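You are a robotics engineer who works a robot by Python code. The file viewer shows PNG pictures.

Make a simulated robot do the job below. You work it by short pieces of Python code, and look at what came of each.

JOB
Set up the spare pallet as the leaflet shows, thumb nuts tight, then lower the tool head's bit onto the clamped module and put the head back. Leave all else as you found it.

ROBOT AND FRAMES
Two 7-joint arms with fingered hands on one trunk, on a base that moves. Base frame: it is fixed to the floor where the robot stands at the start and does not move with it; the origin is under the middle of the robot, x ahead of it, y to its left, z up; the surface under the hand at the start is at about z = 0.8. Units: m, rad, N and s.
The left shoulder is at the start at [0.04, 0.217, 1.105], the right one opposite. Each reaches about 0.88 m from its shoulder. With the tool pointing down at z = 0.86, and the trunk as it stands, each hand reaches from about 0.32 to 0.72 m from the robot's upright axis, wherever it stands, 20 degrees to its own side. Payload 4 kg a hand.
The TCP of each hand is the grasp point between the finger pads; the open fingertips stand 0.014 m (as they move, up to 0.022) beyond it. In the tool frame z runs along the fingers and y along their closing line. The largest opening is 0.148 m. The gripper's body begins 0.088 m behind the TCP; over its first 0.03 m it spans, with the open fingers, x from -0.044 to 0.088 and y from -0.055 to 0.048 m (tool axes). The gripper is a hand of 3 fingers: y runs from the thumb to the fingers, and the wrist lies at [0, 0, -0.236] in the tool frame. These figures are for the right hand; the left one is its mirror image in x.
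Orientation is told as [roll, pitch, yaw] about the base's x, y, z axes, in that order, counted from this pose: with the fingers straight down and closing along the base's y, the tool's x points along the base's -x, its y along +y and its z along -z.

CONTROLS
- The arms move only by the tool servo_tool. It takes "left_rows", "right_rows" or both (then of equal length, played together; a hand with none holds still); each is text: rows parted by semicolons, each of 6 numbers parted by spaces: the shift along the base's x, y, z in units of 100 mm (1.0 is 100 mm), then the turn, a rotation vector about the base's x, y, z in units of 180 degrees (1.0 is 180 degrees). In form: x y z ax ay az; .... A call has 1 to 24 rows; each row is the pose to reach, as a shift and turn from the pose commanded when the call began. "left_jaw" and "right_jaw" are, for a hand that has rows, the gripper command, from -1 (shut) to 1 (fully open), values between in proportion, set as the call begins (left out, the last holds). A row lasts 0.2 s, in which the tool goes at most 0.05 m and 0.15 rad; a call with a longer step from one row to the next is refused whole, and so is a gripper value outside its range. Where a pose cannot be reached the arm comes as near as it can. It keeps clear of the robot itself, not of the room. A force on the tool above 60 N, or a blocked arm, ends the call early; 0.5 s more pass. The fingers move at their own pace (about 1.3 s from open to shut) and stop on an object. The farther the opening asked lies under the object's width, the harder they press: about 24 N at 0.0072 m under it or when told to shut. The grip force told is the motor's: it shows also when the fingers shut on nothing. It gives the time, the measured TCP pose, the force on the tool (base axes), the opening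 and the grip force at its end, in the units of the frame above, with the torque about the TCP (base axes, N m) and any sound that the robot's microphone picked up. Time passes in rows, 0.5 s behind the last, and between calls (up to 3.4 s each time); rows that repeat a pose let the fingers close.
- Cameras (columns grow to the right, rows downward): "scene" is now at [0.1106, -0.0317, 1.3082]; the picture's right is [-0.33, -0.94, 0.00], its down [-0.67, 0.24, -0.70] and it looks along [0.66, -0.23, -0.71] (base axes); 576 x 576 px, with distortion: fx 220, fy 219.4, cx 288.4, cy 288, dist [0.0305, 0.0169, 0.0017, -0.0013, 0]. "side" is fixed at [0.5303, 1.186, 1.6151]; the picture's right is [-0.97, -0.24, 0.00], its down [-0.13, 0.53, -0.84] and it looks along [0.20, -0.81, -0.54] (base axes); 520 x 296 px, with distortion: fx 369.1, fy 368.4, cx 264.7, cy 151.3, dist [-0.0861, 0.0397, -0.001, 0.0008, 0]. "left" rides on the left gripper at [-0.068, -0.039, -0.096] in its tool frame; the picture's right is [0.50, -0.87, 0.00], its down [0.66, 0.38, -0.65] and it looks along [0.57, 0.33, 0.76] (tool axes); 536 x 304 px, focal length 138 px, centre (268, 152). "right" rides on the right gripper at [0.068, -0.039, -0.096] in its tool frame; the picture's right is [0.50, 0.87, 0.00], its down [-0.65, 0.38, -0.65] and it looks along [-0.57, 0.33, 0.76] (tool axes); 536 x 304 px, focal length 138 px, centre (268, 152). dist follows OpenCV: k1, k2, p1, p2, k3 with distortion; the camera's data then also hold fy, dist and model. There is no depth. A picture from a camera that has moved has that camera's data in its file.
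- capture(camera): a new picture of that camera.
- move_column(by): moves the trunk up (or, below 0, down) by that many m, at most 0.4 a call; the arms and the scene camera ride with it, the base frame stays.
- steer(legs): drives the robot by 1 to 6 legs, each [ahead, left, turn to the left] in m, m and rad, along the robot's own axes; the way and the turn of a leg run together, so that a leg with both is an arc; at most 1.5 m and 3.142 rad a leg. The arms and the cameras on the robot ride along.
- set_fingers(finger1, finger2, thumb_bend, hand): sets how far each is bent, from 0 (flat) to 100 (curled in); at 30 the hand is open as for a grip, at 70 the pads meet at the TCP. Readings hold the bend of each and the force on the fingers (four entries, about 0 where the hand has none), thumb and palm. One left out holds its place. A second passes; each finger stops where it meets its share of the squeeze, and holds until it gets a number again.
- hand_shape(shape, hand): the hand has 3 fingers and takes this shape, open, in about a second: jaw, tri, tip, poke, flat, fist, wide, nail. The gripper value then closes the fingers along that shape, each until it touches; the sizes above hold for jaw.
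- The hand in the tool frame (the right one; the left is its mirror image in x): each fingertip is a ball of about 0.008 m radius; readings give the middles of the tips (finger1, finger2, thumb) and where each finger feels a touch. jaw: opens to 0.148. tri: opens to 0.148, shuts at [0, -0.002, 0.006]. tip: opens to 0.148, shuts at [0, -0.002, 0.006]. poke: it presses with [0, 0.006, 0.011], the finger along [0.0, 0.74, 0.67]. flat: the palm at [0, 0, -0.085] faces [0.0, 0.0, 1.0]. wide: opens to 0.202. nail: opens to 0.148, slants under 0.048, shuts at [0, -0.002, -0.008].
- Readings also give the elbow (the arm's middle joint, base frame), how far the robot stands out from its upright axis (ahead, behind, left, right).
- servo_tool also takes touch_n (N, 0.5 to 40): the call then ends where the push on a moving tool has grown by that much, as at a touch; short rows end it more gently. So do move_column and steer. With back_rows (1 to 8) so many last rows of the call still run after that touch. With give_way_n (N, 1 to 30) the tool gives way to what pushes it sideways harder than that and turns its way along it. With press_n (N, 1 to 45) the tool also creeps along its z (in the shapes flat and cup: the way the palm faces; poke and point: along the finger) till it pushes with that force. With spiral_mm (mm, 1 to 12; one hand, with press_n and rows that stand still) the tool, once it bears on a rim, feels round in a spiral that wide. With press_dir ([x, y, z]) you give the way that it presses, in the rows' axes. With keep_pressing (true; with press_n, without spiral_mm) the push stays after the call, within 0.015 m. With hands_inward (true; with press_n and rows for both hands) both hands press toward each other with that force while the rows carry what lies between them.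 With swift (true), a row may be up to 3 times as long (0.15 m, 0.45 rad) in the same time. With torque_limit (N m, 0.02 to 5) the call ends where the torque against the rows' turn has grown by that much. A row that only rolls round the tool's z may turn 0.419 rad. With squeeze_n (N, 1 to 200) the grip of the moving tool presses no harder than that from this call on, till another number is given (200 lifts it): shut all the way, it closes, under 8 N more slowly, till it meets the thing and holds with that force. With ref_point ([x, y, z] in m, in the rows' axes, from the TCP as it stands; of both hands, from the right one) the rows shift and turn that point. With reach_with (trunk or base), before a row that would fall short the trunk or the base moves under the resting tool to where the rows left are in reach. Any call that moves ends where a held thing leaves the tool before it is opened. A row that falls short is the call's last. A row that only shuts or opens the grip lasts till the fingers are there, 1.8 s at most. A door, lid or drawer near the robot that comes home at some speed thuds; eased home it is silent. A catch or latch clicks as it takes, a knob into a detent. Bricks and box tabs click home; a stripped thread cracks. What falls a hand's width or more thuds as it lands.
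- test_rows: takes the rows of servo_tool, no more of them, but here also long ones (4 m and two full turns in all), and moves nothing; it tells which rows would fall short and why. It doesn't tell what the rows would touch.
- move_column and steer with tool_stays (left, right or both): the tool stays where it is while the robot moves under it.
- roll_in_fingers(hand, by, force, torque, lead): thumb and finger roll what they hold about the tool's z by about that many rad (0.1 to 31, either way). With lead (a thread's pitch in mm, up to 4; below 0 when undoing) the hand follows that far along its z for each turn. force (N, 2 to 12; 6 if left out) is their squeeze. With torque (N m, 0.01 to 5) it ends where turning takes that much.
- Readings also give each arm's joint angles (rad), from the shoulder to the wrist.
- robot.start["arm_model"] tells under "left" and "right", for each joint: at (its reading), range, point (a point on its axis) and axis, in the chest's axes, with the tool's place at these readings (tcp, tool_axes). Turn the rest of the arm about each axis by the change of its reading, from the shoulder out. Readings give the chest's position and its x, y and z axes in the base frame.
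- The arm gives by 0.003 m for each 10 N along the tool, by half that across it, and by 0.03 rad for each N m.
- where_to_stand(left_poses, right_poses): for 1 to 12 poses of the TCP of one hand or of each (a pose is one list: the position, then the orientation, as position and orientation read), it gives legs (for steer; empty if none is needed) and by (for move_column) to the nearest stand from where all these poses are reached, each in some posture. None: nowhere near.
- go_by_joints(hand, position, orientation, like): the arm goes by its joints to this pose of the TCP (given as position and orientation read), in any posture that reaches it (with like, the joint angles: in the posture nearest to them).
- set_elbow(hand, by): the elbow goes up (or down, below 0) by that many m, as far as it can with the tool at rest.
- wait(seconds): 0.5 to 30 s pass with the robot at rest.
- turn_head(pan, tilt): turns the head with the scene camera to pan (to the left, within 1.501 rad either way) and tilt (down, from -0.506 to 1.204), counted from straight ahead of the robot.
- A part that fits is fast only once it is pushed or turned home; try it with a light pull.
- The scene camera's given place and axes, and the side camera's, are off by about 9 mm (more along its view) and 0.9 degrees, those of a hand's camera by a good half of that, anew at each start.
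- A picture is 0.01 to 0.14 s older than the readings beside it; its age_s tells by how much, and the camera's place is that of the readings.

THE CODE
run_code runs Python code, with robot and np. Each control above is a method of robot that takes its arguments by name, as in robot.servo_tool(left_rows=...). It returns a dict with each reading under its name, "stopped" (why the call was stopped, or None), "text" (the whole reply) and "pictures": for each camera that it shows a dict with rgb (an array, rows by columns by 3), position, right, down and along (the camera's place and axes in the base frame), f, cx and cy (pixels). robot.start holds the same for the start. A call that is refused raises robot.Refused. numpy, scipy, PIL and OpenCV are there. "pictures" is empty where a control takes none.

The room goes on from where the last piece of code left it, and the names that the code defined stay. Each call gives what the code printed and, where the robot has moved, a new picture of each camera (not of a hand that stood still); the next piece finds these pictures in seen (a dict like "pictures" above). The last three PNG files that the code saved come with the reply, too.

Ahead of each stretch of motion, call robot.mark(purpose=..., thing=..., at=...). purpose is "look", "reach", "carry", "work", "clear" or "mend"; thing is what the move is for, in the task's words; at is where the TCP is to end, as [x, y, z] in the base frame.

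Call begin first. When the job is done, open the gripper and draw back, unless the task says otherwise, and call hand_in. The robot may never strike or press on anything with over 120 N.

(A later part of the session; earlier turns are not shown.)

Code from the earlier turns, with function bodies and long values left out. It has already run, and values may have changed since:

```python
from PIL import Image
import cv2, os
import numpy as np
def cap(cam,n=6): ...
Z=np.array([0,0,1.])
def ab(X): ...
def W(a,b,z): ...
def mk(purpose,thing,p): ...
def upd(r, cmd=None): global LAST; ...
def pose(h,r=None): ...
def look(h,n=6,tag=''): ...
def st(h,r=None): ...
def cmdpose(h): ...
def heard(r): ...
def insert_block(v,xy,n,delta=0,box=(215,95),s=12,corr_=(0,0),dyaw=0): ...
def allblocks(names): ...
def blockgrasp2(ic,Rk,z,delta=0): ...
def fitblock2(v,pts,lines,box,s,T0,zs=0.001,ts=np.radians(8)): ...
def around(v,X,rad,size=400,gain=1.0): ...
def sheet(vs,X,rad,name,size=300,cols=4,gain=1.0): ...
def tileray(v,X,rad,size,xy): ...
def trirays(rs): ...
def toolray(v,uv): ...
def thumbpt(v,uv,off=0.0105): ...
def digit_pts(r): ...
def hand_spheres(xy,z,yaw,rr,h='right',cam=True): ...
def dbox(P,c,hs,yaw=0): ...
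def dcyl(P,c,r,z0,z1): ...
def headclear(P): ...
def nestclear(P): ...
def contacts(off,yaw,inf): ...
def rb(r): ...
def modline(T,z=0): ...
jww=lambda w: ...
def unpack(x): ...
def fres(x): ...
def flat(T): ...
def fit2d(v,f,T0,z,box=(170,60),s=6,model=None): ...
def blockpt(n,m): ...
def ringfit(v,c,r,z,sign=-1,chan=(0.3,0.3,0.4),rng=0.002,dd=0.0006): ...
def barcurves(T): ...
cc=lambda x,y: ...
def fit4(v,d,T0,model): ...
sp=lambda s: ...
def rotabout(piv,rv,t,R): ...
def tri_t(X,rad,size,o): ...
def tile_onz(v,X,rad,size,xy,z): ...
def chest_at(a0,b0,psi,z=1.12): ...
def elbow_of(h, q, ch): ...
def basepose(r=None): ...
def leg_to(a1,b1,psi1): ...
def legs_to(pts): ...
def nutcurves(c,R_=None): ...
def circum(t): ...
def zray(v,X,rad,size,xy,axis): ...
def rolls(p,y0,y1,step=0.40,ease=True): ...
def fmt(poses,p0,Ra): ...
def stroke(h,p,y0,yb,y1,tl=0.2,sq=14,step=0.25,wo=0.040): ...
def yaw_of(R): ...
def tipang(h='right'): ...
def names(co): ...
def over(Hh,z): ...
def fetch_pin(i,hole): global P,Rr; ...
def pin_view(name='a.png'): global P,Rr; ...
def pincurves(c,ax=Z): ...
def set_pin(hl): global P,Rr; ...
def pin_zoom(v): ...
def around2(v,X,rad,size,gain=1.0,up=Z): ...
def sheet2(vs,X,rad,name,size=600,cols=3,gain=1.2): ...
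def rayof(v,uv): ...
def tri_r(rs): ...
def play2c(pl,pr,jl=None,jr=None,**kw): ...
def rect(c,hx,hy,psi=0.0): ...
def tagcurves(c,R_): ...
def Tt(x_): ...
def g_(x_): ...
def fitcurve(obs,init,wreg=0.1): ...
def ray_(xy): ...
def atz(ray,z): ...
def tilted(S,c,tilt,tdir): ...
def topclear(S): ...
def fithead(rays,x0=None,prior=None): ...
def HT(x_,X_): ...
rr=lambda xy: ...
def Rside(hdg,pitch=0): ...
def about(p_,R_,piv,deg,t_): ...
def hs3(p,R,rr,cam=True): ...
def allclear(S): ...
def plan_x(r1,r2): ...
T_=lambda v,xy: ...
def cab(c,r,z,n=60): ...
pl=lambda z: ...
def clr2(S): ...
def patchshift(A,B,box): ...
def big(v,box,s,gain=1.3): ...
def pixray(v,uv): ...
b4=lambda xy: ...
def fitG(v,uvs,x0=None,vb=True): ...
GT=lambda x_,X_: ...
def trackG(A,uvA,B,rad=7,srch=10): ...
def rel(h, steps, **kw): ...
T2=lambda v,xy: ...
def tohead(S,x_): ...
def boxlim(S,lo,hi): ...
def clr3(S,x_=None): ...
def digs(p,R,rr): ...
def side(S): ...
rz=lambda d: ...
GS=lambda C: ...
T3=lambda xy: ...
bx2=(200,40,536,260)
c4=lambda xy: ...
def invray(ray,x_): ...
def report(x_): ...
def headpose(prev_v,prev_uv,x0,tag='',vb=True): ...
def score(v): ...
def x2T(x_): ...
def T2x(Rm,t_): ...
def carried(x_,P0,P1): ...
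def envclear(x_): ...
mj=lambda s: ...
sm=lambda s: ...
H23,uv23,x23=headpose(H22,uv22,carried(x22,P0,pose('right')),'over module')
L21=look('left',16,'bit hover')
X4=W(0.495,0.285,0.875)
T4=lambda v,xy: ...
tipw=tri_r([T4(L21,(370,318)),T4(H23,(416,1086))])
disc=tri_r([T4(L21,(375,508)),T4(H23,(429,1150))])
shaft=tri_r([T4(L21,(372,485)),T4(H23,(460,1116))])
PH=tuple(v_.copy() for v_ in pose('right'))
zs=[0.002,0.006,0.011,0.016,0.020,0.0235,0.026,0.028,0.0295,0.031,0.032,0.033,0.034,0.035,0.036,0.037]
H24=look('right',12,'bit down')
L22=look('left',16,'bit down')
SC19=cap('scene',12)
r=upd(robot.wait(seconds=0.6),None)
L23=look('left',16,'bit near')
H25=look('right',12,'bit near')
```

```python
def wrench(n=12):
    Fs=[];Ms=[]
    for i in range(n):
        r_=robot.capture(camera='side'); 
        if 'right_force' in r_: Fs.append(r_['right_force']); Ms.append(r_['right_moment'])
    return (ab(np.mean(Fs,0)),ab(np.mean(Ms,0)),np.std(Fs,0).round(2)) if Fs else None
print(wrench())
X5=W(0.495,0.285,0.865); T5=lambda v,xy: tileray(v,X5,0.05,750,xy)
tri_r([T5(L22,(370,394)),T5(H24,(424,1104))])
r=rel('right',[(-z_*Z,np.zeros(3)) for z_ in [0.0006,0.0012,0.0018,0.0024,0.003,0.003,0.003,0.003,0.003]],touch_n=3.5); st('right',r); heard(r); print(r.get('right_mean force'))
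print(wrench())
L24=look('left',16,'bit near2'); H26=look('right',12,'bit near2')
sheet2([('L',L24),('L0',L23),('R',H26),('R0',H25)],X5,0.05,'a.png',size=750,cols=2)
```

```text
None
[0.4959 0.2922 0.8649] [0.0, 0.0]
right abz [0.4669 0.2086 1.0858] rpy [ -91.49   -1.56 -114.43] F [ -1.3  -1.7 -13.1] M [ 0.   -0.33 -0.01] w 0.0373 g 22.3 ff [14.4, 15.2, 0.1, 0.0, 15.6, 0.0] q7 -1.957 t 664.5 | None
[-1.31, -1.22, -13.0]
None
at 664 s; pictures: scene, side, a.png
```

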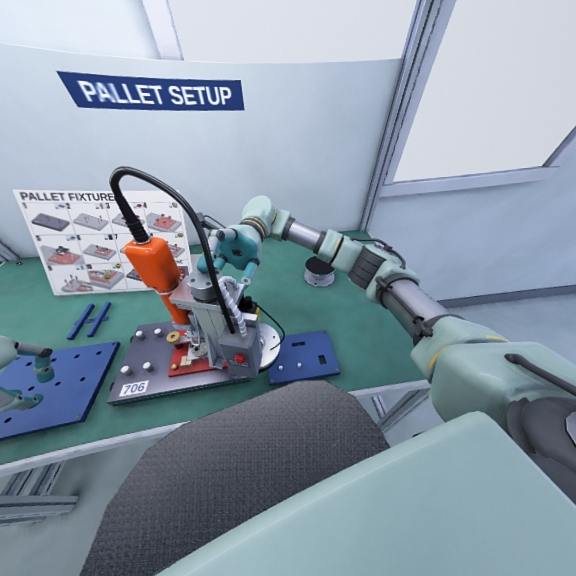

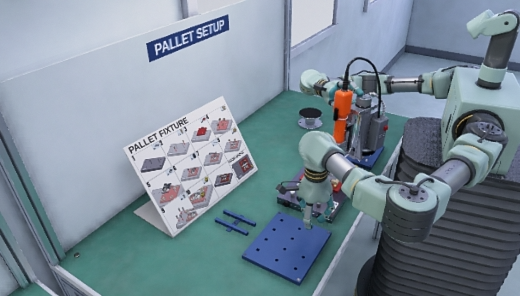

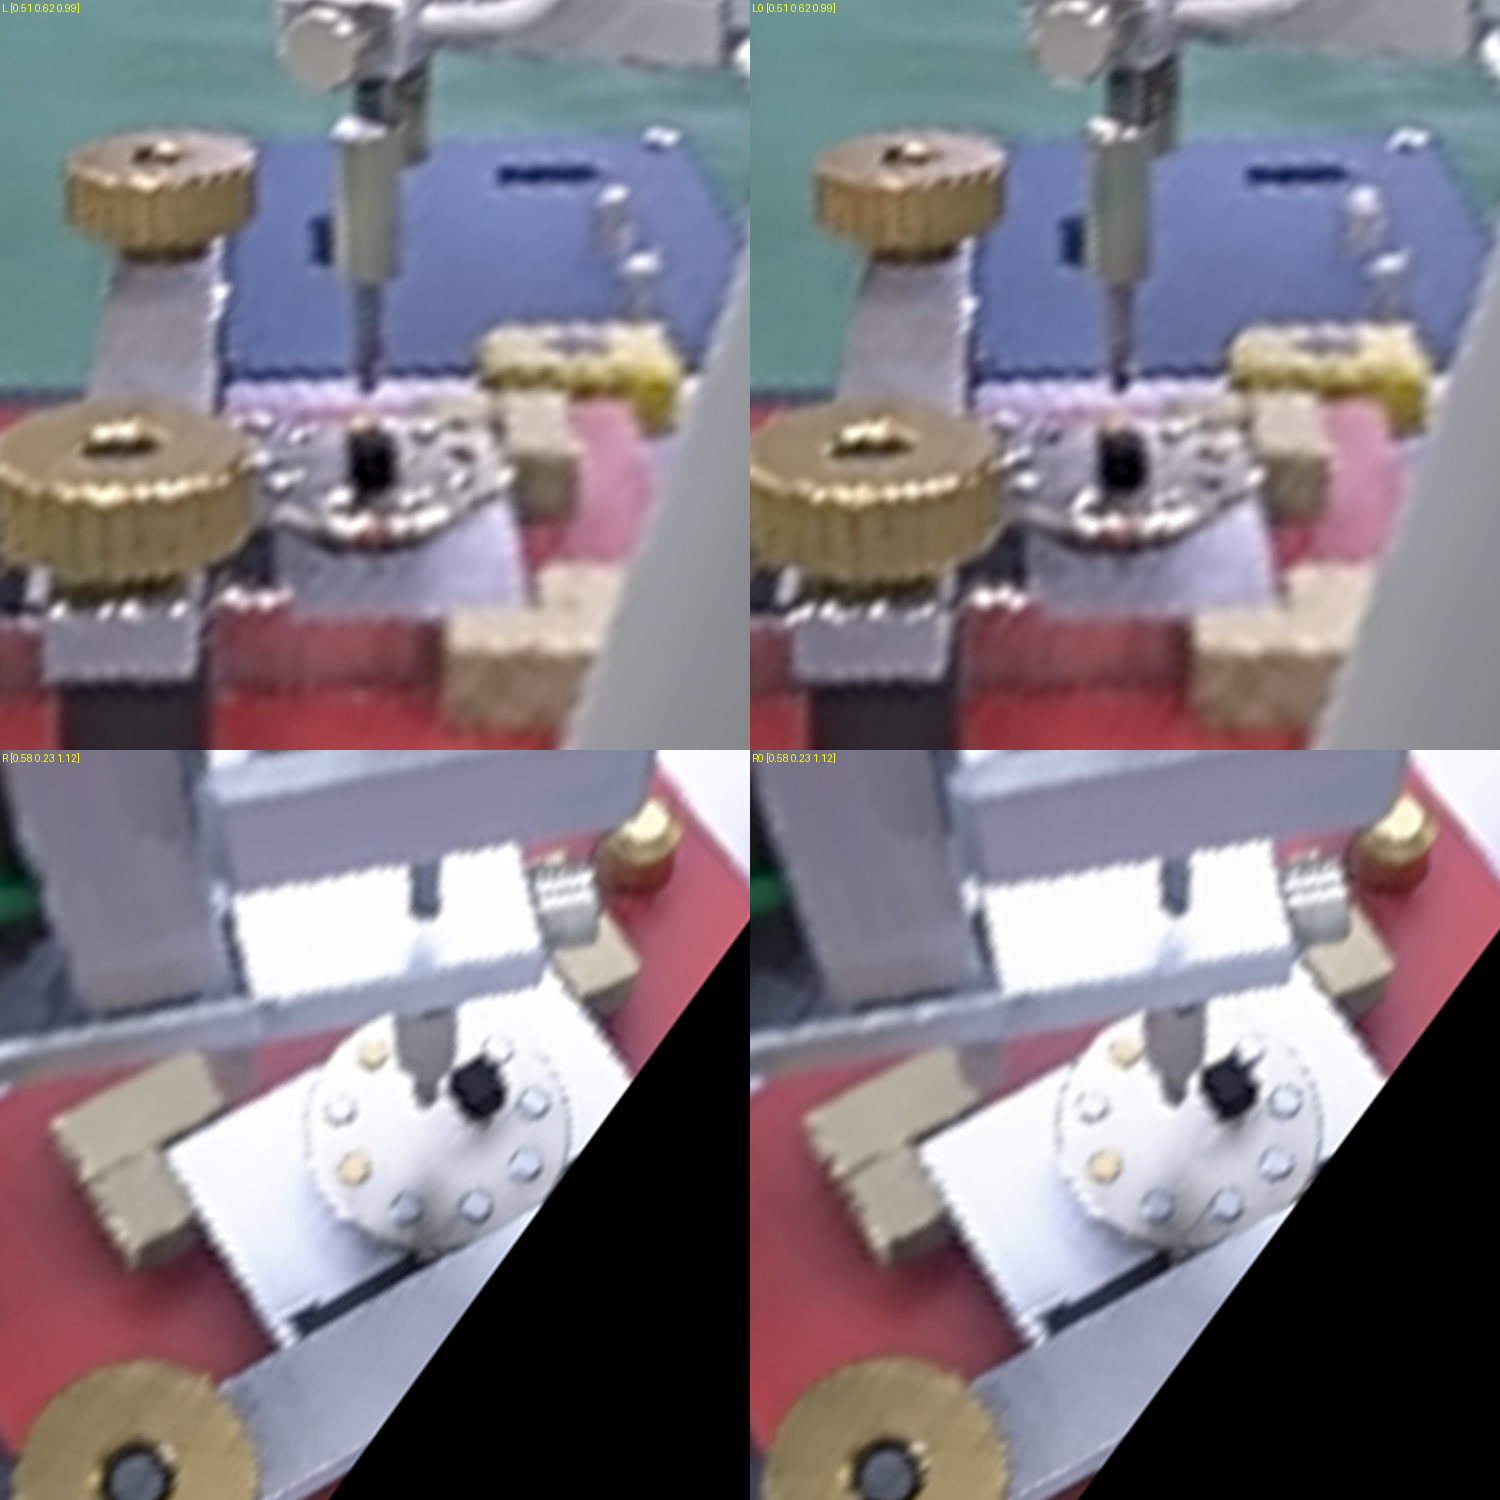

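```python
p_,R_=pose('right'); mk('work','bit onto the module',p_+W(0,-0.006,-0.005))
r=rel('right',[(W(0,b_,z_),np.zeros(3)) for b_,z_ in [(0,0.003),(0,0.007),(-0.002,0.009),(-0.005,0.009),(-0.0065,0.009),(-0.0065,0.009),(-0.0065,0.009)]]); st('right',r); print(r.get('right_mean force'))
L25=look('left',12,'bit up'); H27=look('right',12,'bit up')
r=rel('right',[(-z_*Z,np.zeros(3)) for z_ in np.arange(1,15)*0.0013],touch_n=3.5); st('right',r); heard(r)
L26=look('left',16,'bit down2'); H28=look('right',12,'bit down2')
sheet2([('L up',L25),('L',L26),('R up',H27),('R',H28)],X5,0.05,'a.png',size=750,cols=2)
```

```text
right abz [0.4668 0.2032 1.0923] rpy [ -91.24   -1.78 -114.43] F [  0.8  -0.8 -18.9] M [-0.05 -0.31 -0.01] w 0.0375 g 22.5 ff [16.5, 16.7, 0.1, 0.0, 13.0, 0.1] q7 -1.937 t 665.9 | None
[0.1, -0.18, -18.61]
right abz [0.4664 0.2028 1.0857] rpy [ -91.42   -1.58 -114.38] F [ -0.2  -0.6 -14.5] M [ 0.03 -0.34  0.02] w 0.0374 g 22.7 ff [15.2, 15.6, 0.0, 0.0, 14.8, 0.0] q7 -1.951 t 668.0 | stopped in row 8 (right hand): the force on the tool changed by as much as was asked; the commanded pose now lies on the row's line, as far along as the tool got
  >> stopped in row 8 (right hand): the force on the tool changed by as much as was asked; the commanded pose now lies on the row's line, as far along as the tool got
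at 668 s; pictures: scene, right, side, a.png
```

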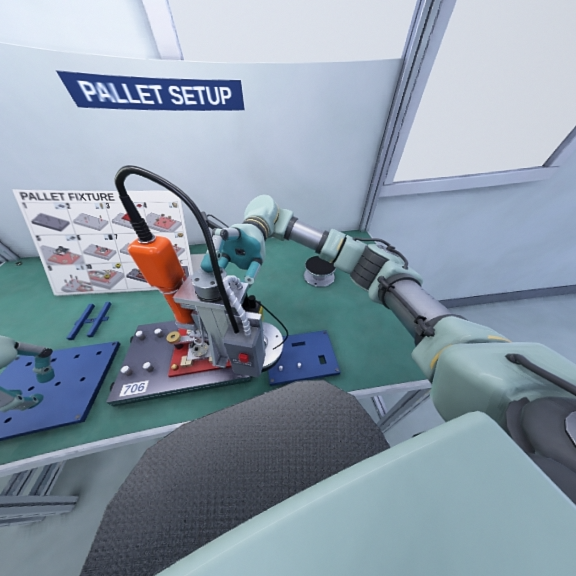

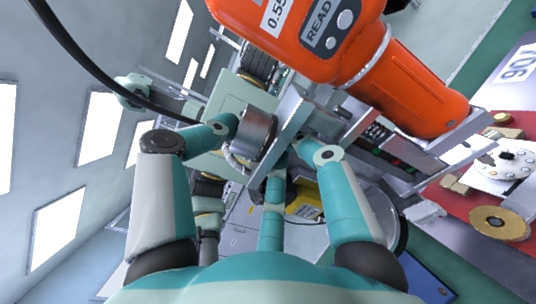

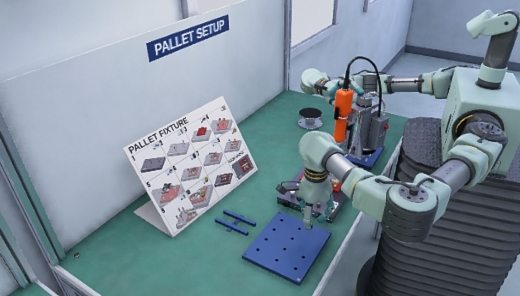

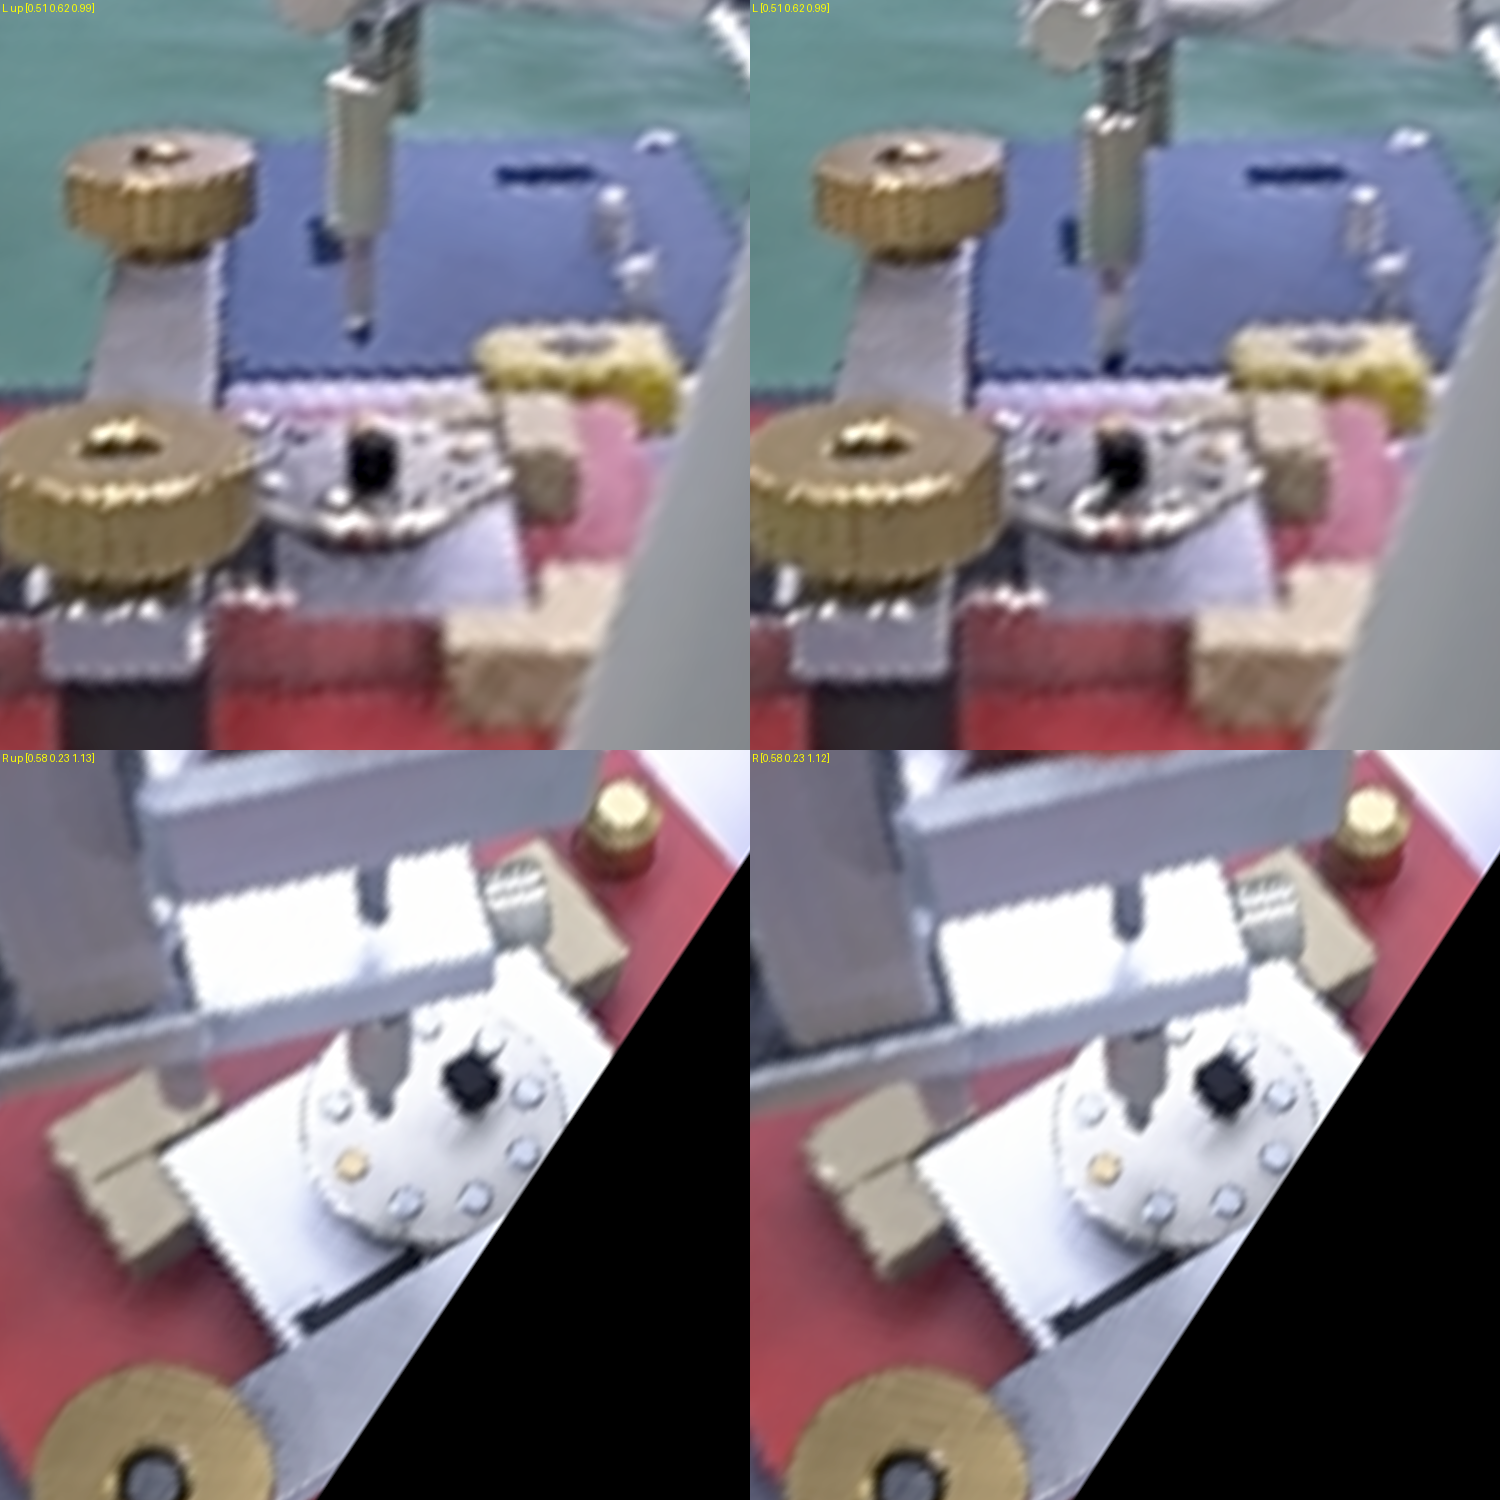

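```python
def wrench(n=5):
    Fs=[];Ms=[]
    for i in range(n):
        r_=upd(robot.wait(seconds=0.5),None); Fs.append(r_['right_mean force']); Ms.append(r_['right_moment'])
    print('F',ab(np.mean(Fs,0)),np.std(Fs,0).round(2),'M',ab(np.mean(Ms,0)),np.std(Ms,0).round(3)); return ab(np.mean(Fs,0)),ab(np.mean(Ms,0))
WC=wrench(5); PC=pose('right')[0].copy()
def tile(v,X,rad,size=750): return around2(v,X,rad,size,1.2).astype(np.float32)
def tm(A,B,box,s=70):
    x0,y0,x1,y1=box; m=cv2.matchTemplate(B[max(0,y0-s):y1+s,x0-s:x1+s],A[y0:y1,x0:x1],cv2.TM_CCOEFF_NORMED); j,i=np.unravel_index(m.argmax(),m.shape); return i-s,j-min(s,y0),round(float(m.max()),2)
X6=W(0.495,0.285,0.90); ref=tile(L25,X6,0.06)
Image.fromarray(np.uint8(np.hstack([ref,tile(L24,X6,0.06)]))).save('a.png')
for n,v in [('3N',L23),('5.5N',L24),('4N',L26)]:
    B=tile(v,X6,0.06); print(n,'screw',tm(ref,B,(270,210,360,300)),'sleeve',tm(ref,B,(325,320,400,480)),'chuck',tm(ref,B,(300,0,420,70)))
for n,v in [('3N',H25),('5.5N',H26),('4N',H28)]:
    print(n); _=trackG(H27,{k:uv23[k] for k in ['g2_','red_','g1_','dscr_','lowF_']},v,rad=5,srch=5)
```

```text
F [ -0.3243  -1.0389 -15.192 ] [0.2  0.13 0.39] M [-0.0059 -0.3251  0.01  ] [0.023 0.021 0.03 ]
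3N screw (np.int64(8), np.int64(37), 0.9) sleeve (np.int64(9), np.int64(37), 0.68) chuck (np.int64(7), np.int64(34), 0.95)
5.5N screw (np.int64(5), np.int64(45), 0.93) sleeve (np.int64(8), np.int64(38), 0.71) chuck (np.int64(7), np.int64(43), 0.93)
4N screw (np.int64(3), np.int64(30), 0.94) sleeve (np.int64(3), np.int64(29), 0.71) chuck (np.int64(3), np.int64(31), 0.97)
3N
g2_ -0.75 0.0 0.98; red_ -0.5 -0.25 0.99; g1_ 0.0 0.0 0.99; dscr_ -0.5 -0.25 0.79; lowF_ 0.0 0.0 0.99; 
5.5N
g2_ -0.25 0.0 0.98; red_ 0.0 -0.25 0.98; g1_ 0.5 -0.25 0.96; dscr_ -0.25 -0.5 0.8; lowF_ 0.25 0.0 0.99; 
4N
g2_ 0.0 0.0 0.97; red_ 0.5 -0.25 0.98; g1_ 0.75 -0.25 0.98; dscr_ 0.25 -0.75 0.79; lowF_ 0.5 0.25 0.98;
at 671 s; pictures: scene, side, a.png
```

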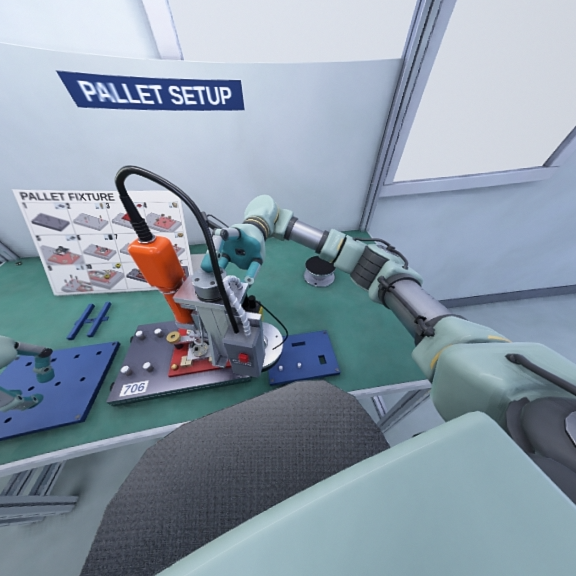

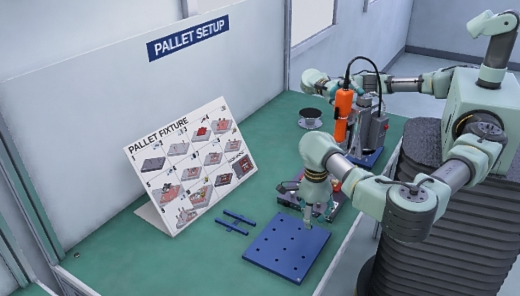

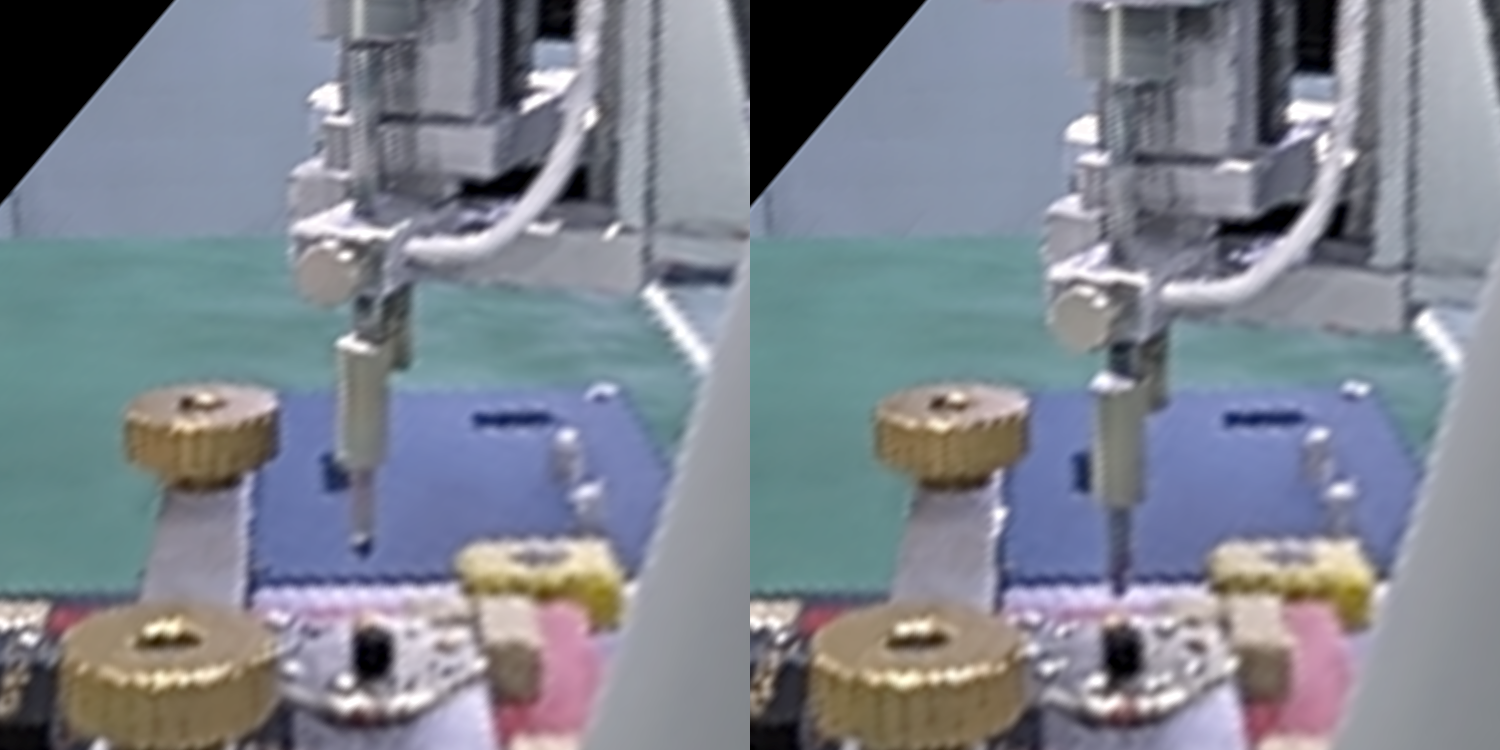

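```python
mk('work','bit onto the module',pose('right')[0]-0.005*Z)
r=rel('right',[(-z_*Z,np.zeros(3)) for z_ in [0.001,0.002,0.003,0.004,0.005,0.006,0.007,0.007,0.007,0.007,0.007,0.007]],touch_n=5.0); st('right',r); heard(r); print(r.get('right_mean force'),r['right_fingertips'])
L27=look('left',16,'bit pressed'); H29=look('right',12,'bit pressed')
B=tile(L27,X6,0.06); print('screw',tm(ref,B,(270,210,360,300),s=90),'sleeve',tm(ref,B,(325,400,400,560),s=90),'chuck',tm(ref,B,(300,0,420,70),s=90))
Image.fromarray(np.uint8(np.hstack([ref,B,tile(H29,X5,0.05)]))).save('a.png')
```

```text
right abz [0.467  0.2022 1.081 ] rpy [ -91.42   -1.38 -114.38] F [  0.4  -0.8 -12.9] M [ 0.15 -0.36  0.04] w 0.0373 g 23.7 ff [15.0, 16.2, 0.0, 0.0, 16.5, 0.1] q7 -1.969 t 673.1 | None
[-0.82, -1.11, -13.07] [[0.0078, 0.0162, 0.0088], [-0.0059, 0.0169, 0.0083], [0.0005, -0.0361, 0.0049]]
screw (np.int64(-10), np.int64(44), 0.83) sleeve (np.int64(-15), np.int64(15), 0.39) chuck (np.int64(-7), np.int64(42), 0.89)
at 673 s; pictures: scene, right, side
```

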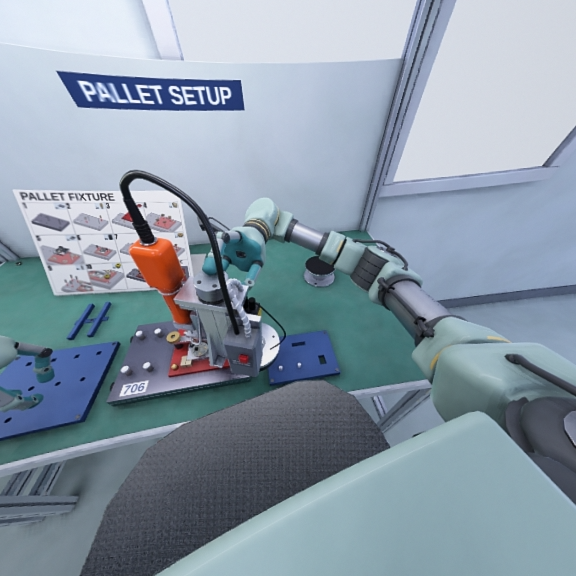

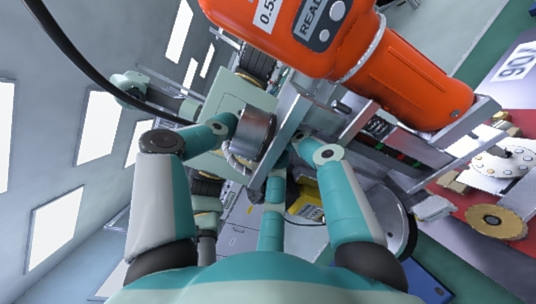

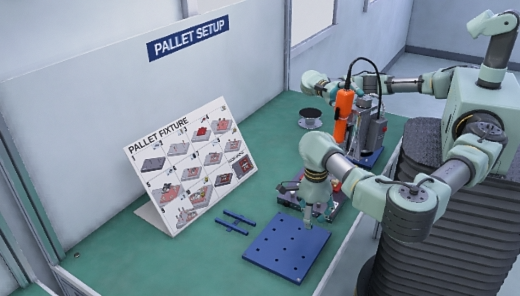

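```python
sheet2([('L free',L25),('L',L27),('R',H29)],W(0.495,0.285,0.885),0.055,'c.png',size=660,cols=3)
uv29=trackG(H28,{k:uv23[k] for k in ['g2_','red_','g1_','dscr_','lowF_','pBRt_']},H29,rad=6,srch=14)
Image.fromarray(np.vstack([big(H27,bx2,4),big(H29,bx2,4)])).save('b.png')
```

```text
g2_ 2.0 -5.5 0.92; red_ 4.0 -5.25 0.98; g1_ 5.75 -5.5 0.97; dscr_ 4.25 -9.75 0.94; lowF_ 6.5 -3.75 0.98; pBRt_ -2.75 -3.75 0.96;
at 673 s; pictures: c.png, b.png
```

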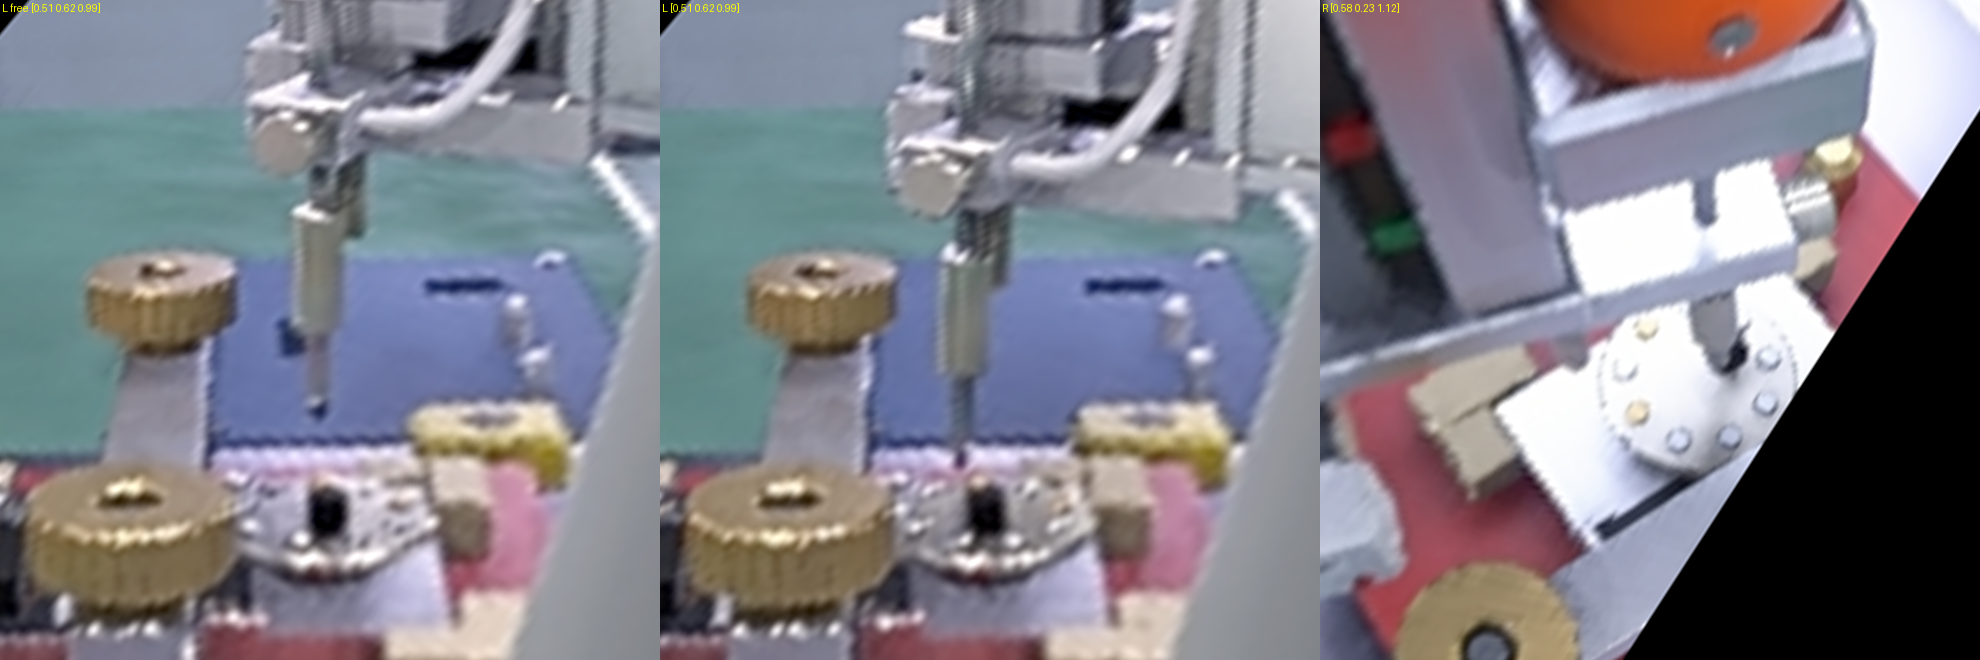

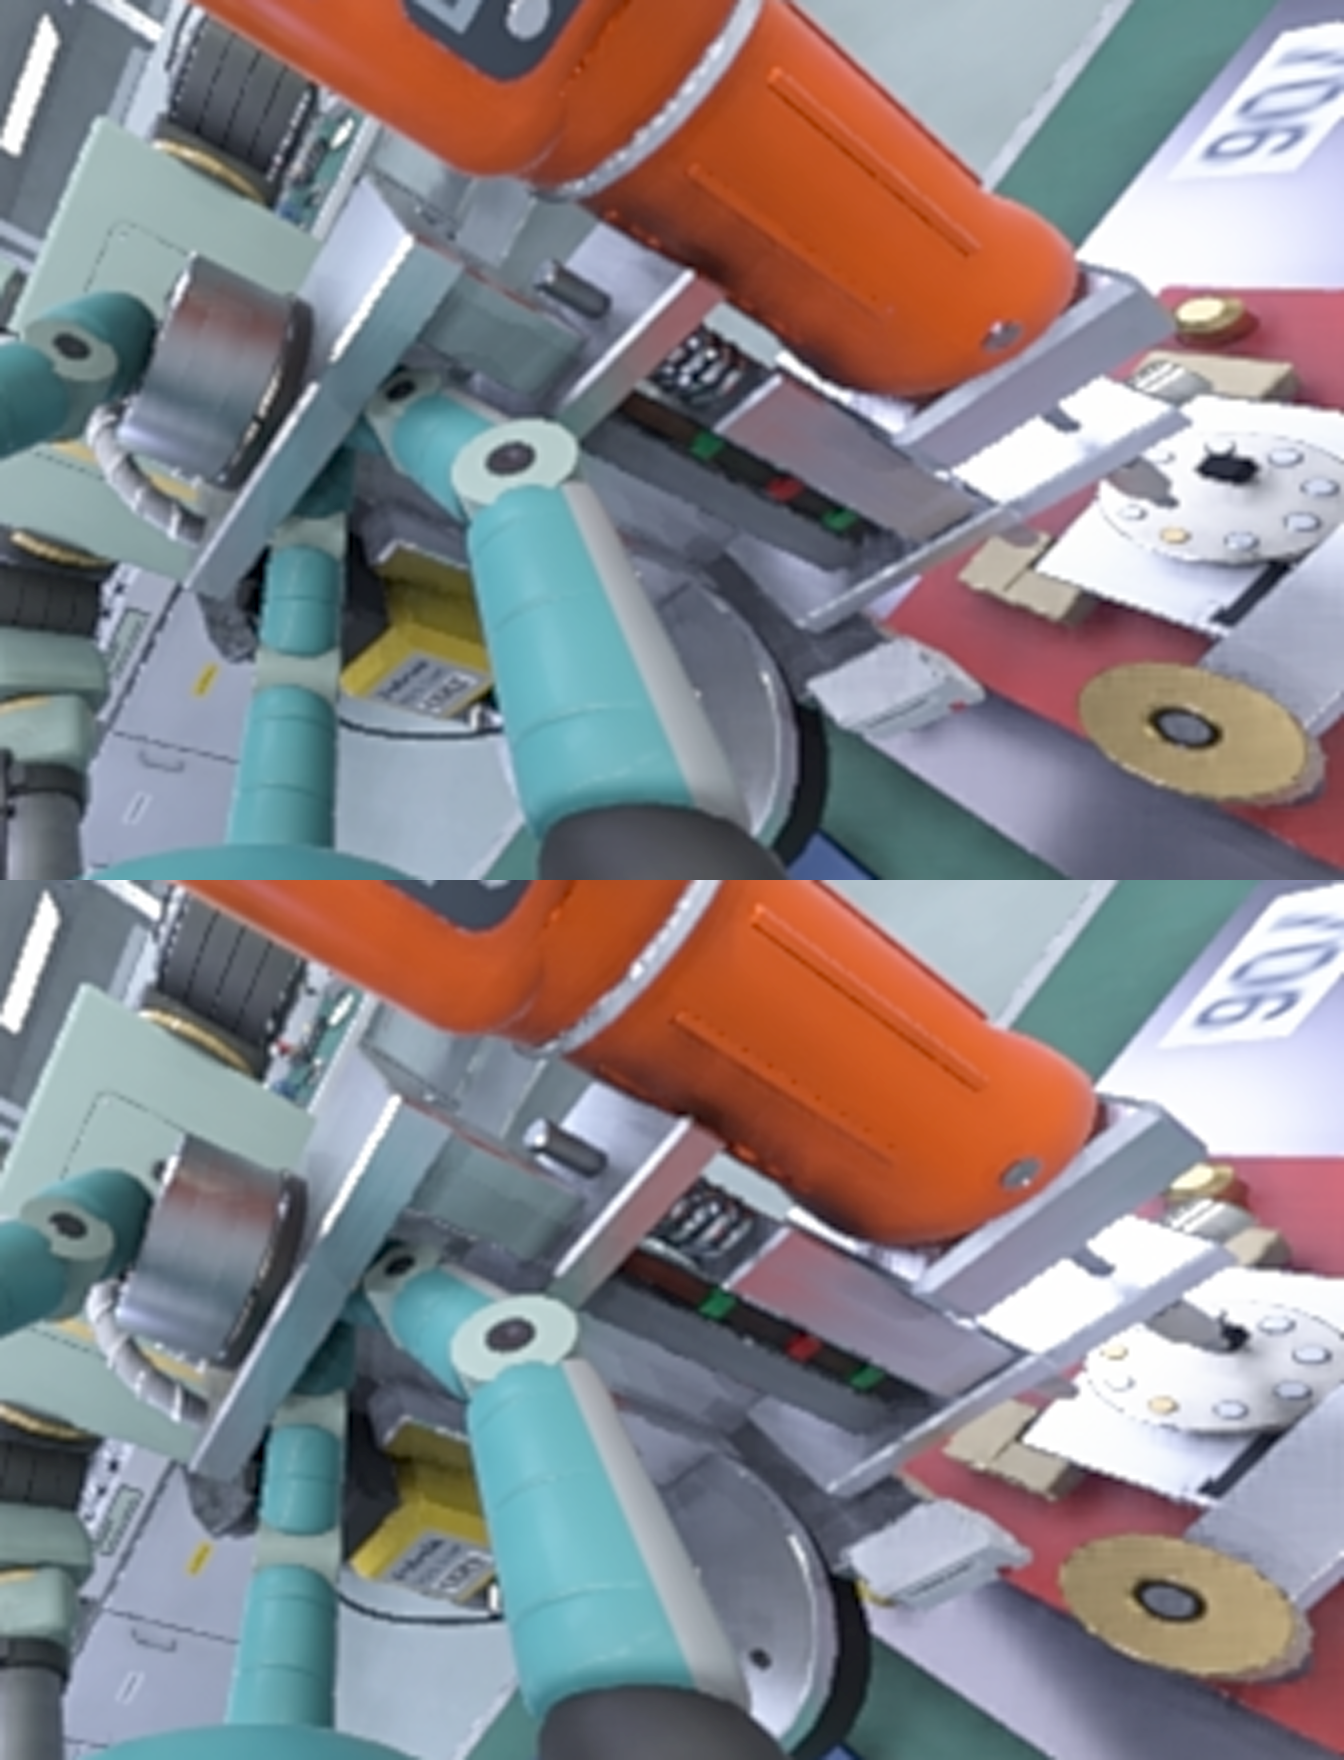

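```python
X7=W(0.495,0.285,0.885); tri_r([tileray(L27,X7,0.055,660,(300,467)),tileray(H29,X7,0.055,660,(410,375))])
p_,R_=pose('right'); mk('carry','tool head',p_+0.045*Z)
r=rel('right',[(0.050*sm(k/8)*Z,np.zeros(3)) for k in range(1,9)]); st('right',r); heard(r); print(r['right_fingertips'])
H30=look('right',12,'lifted off')
Image.fromarray(np.vstack([big(H29,bx2,4),big(H30,bx2,4)])).save('a.png')
uv30=trackG(H29,uv29,H30,rad=6,srch=12); x30=fitG(H30,uv30,x23); report(x30)
```

```text
[0.5015 0.2972 0.8649] [1.1, 1.1]
right abz [0.4671 0.2017 1.1296] rpy [ -91.28   -1.81 -114.39] F [ -0.7   0.8 -19.5] M [-0.12 -0.29 -0.03] w 0.0375 g 23.0 ff [16.7, 16.6, 0.0, 0.0, 13.0, 0.1] q7 -1.85 t 675.1 | None
[[0.0082, 0.0172, 0.0093], [-0.0065, 0.0185, 0.0079], [0.0001, -0.0359, 0.005]]
g2_ -1.0 4.25 0.92; red_ -2.75 4.5 0.97; g1_ -4.25 4.5 0.96; dscr_ -3.0 8.0 0.93; lowF_ -5.0 3.0 0.98; pBRt_ 3.25 3.0 0.97; 
shift mm [-293.9  274.    84. ] rot deg abz [ 1.81  0.05 72.1 ] rms 0.36
bit [0.4914 0.2858 0.9043] foot [0.4493 0.2079 0.9373] knob [0.452  0.2033 1.1592]
tips in head frame [[0.7633, -0.0679, 1.0281], [0.7484, -0.0675, 1.0275], [0.7572, -0.0713, 1.0816]]
at 675 s; pictures: scene, right, side, a.png
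```

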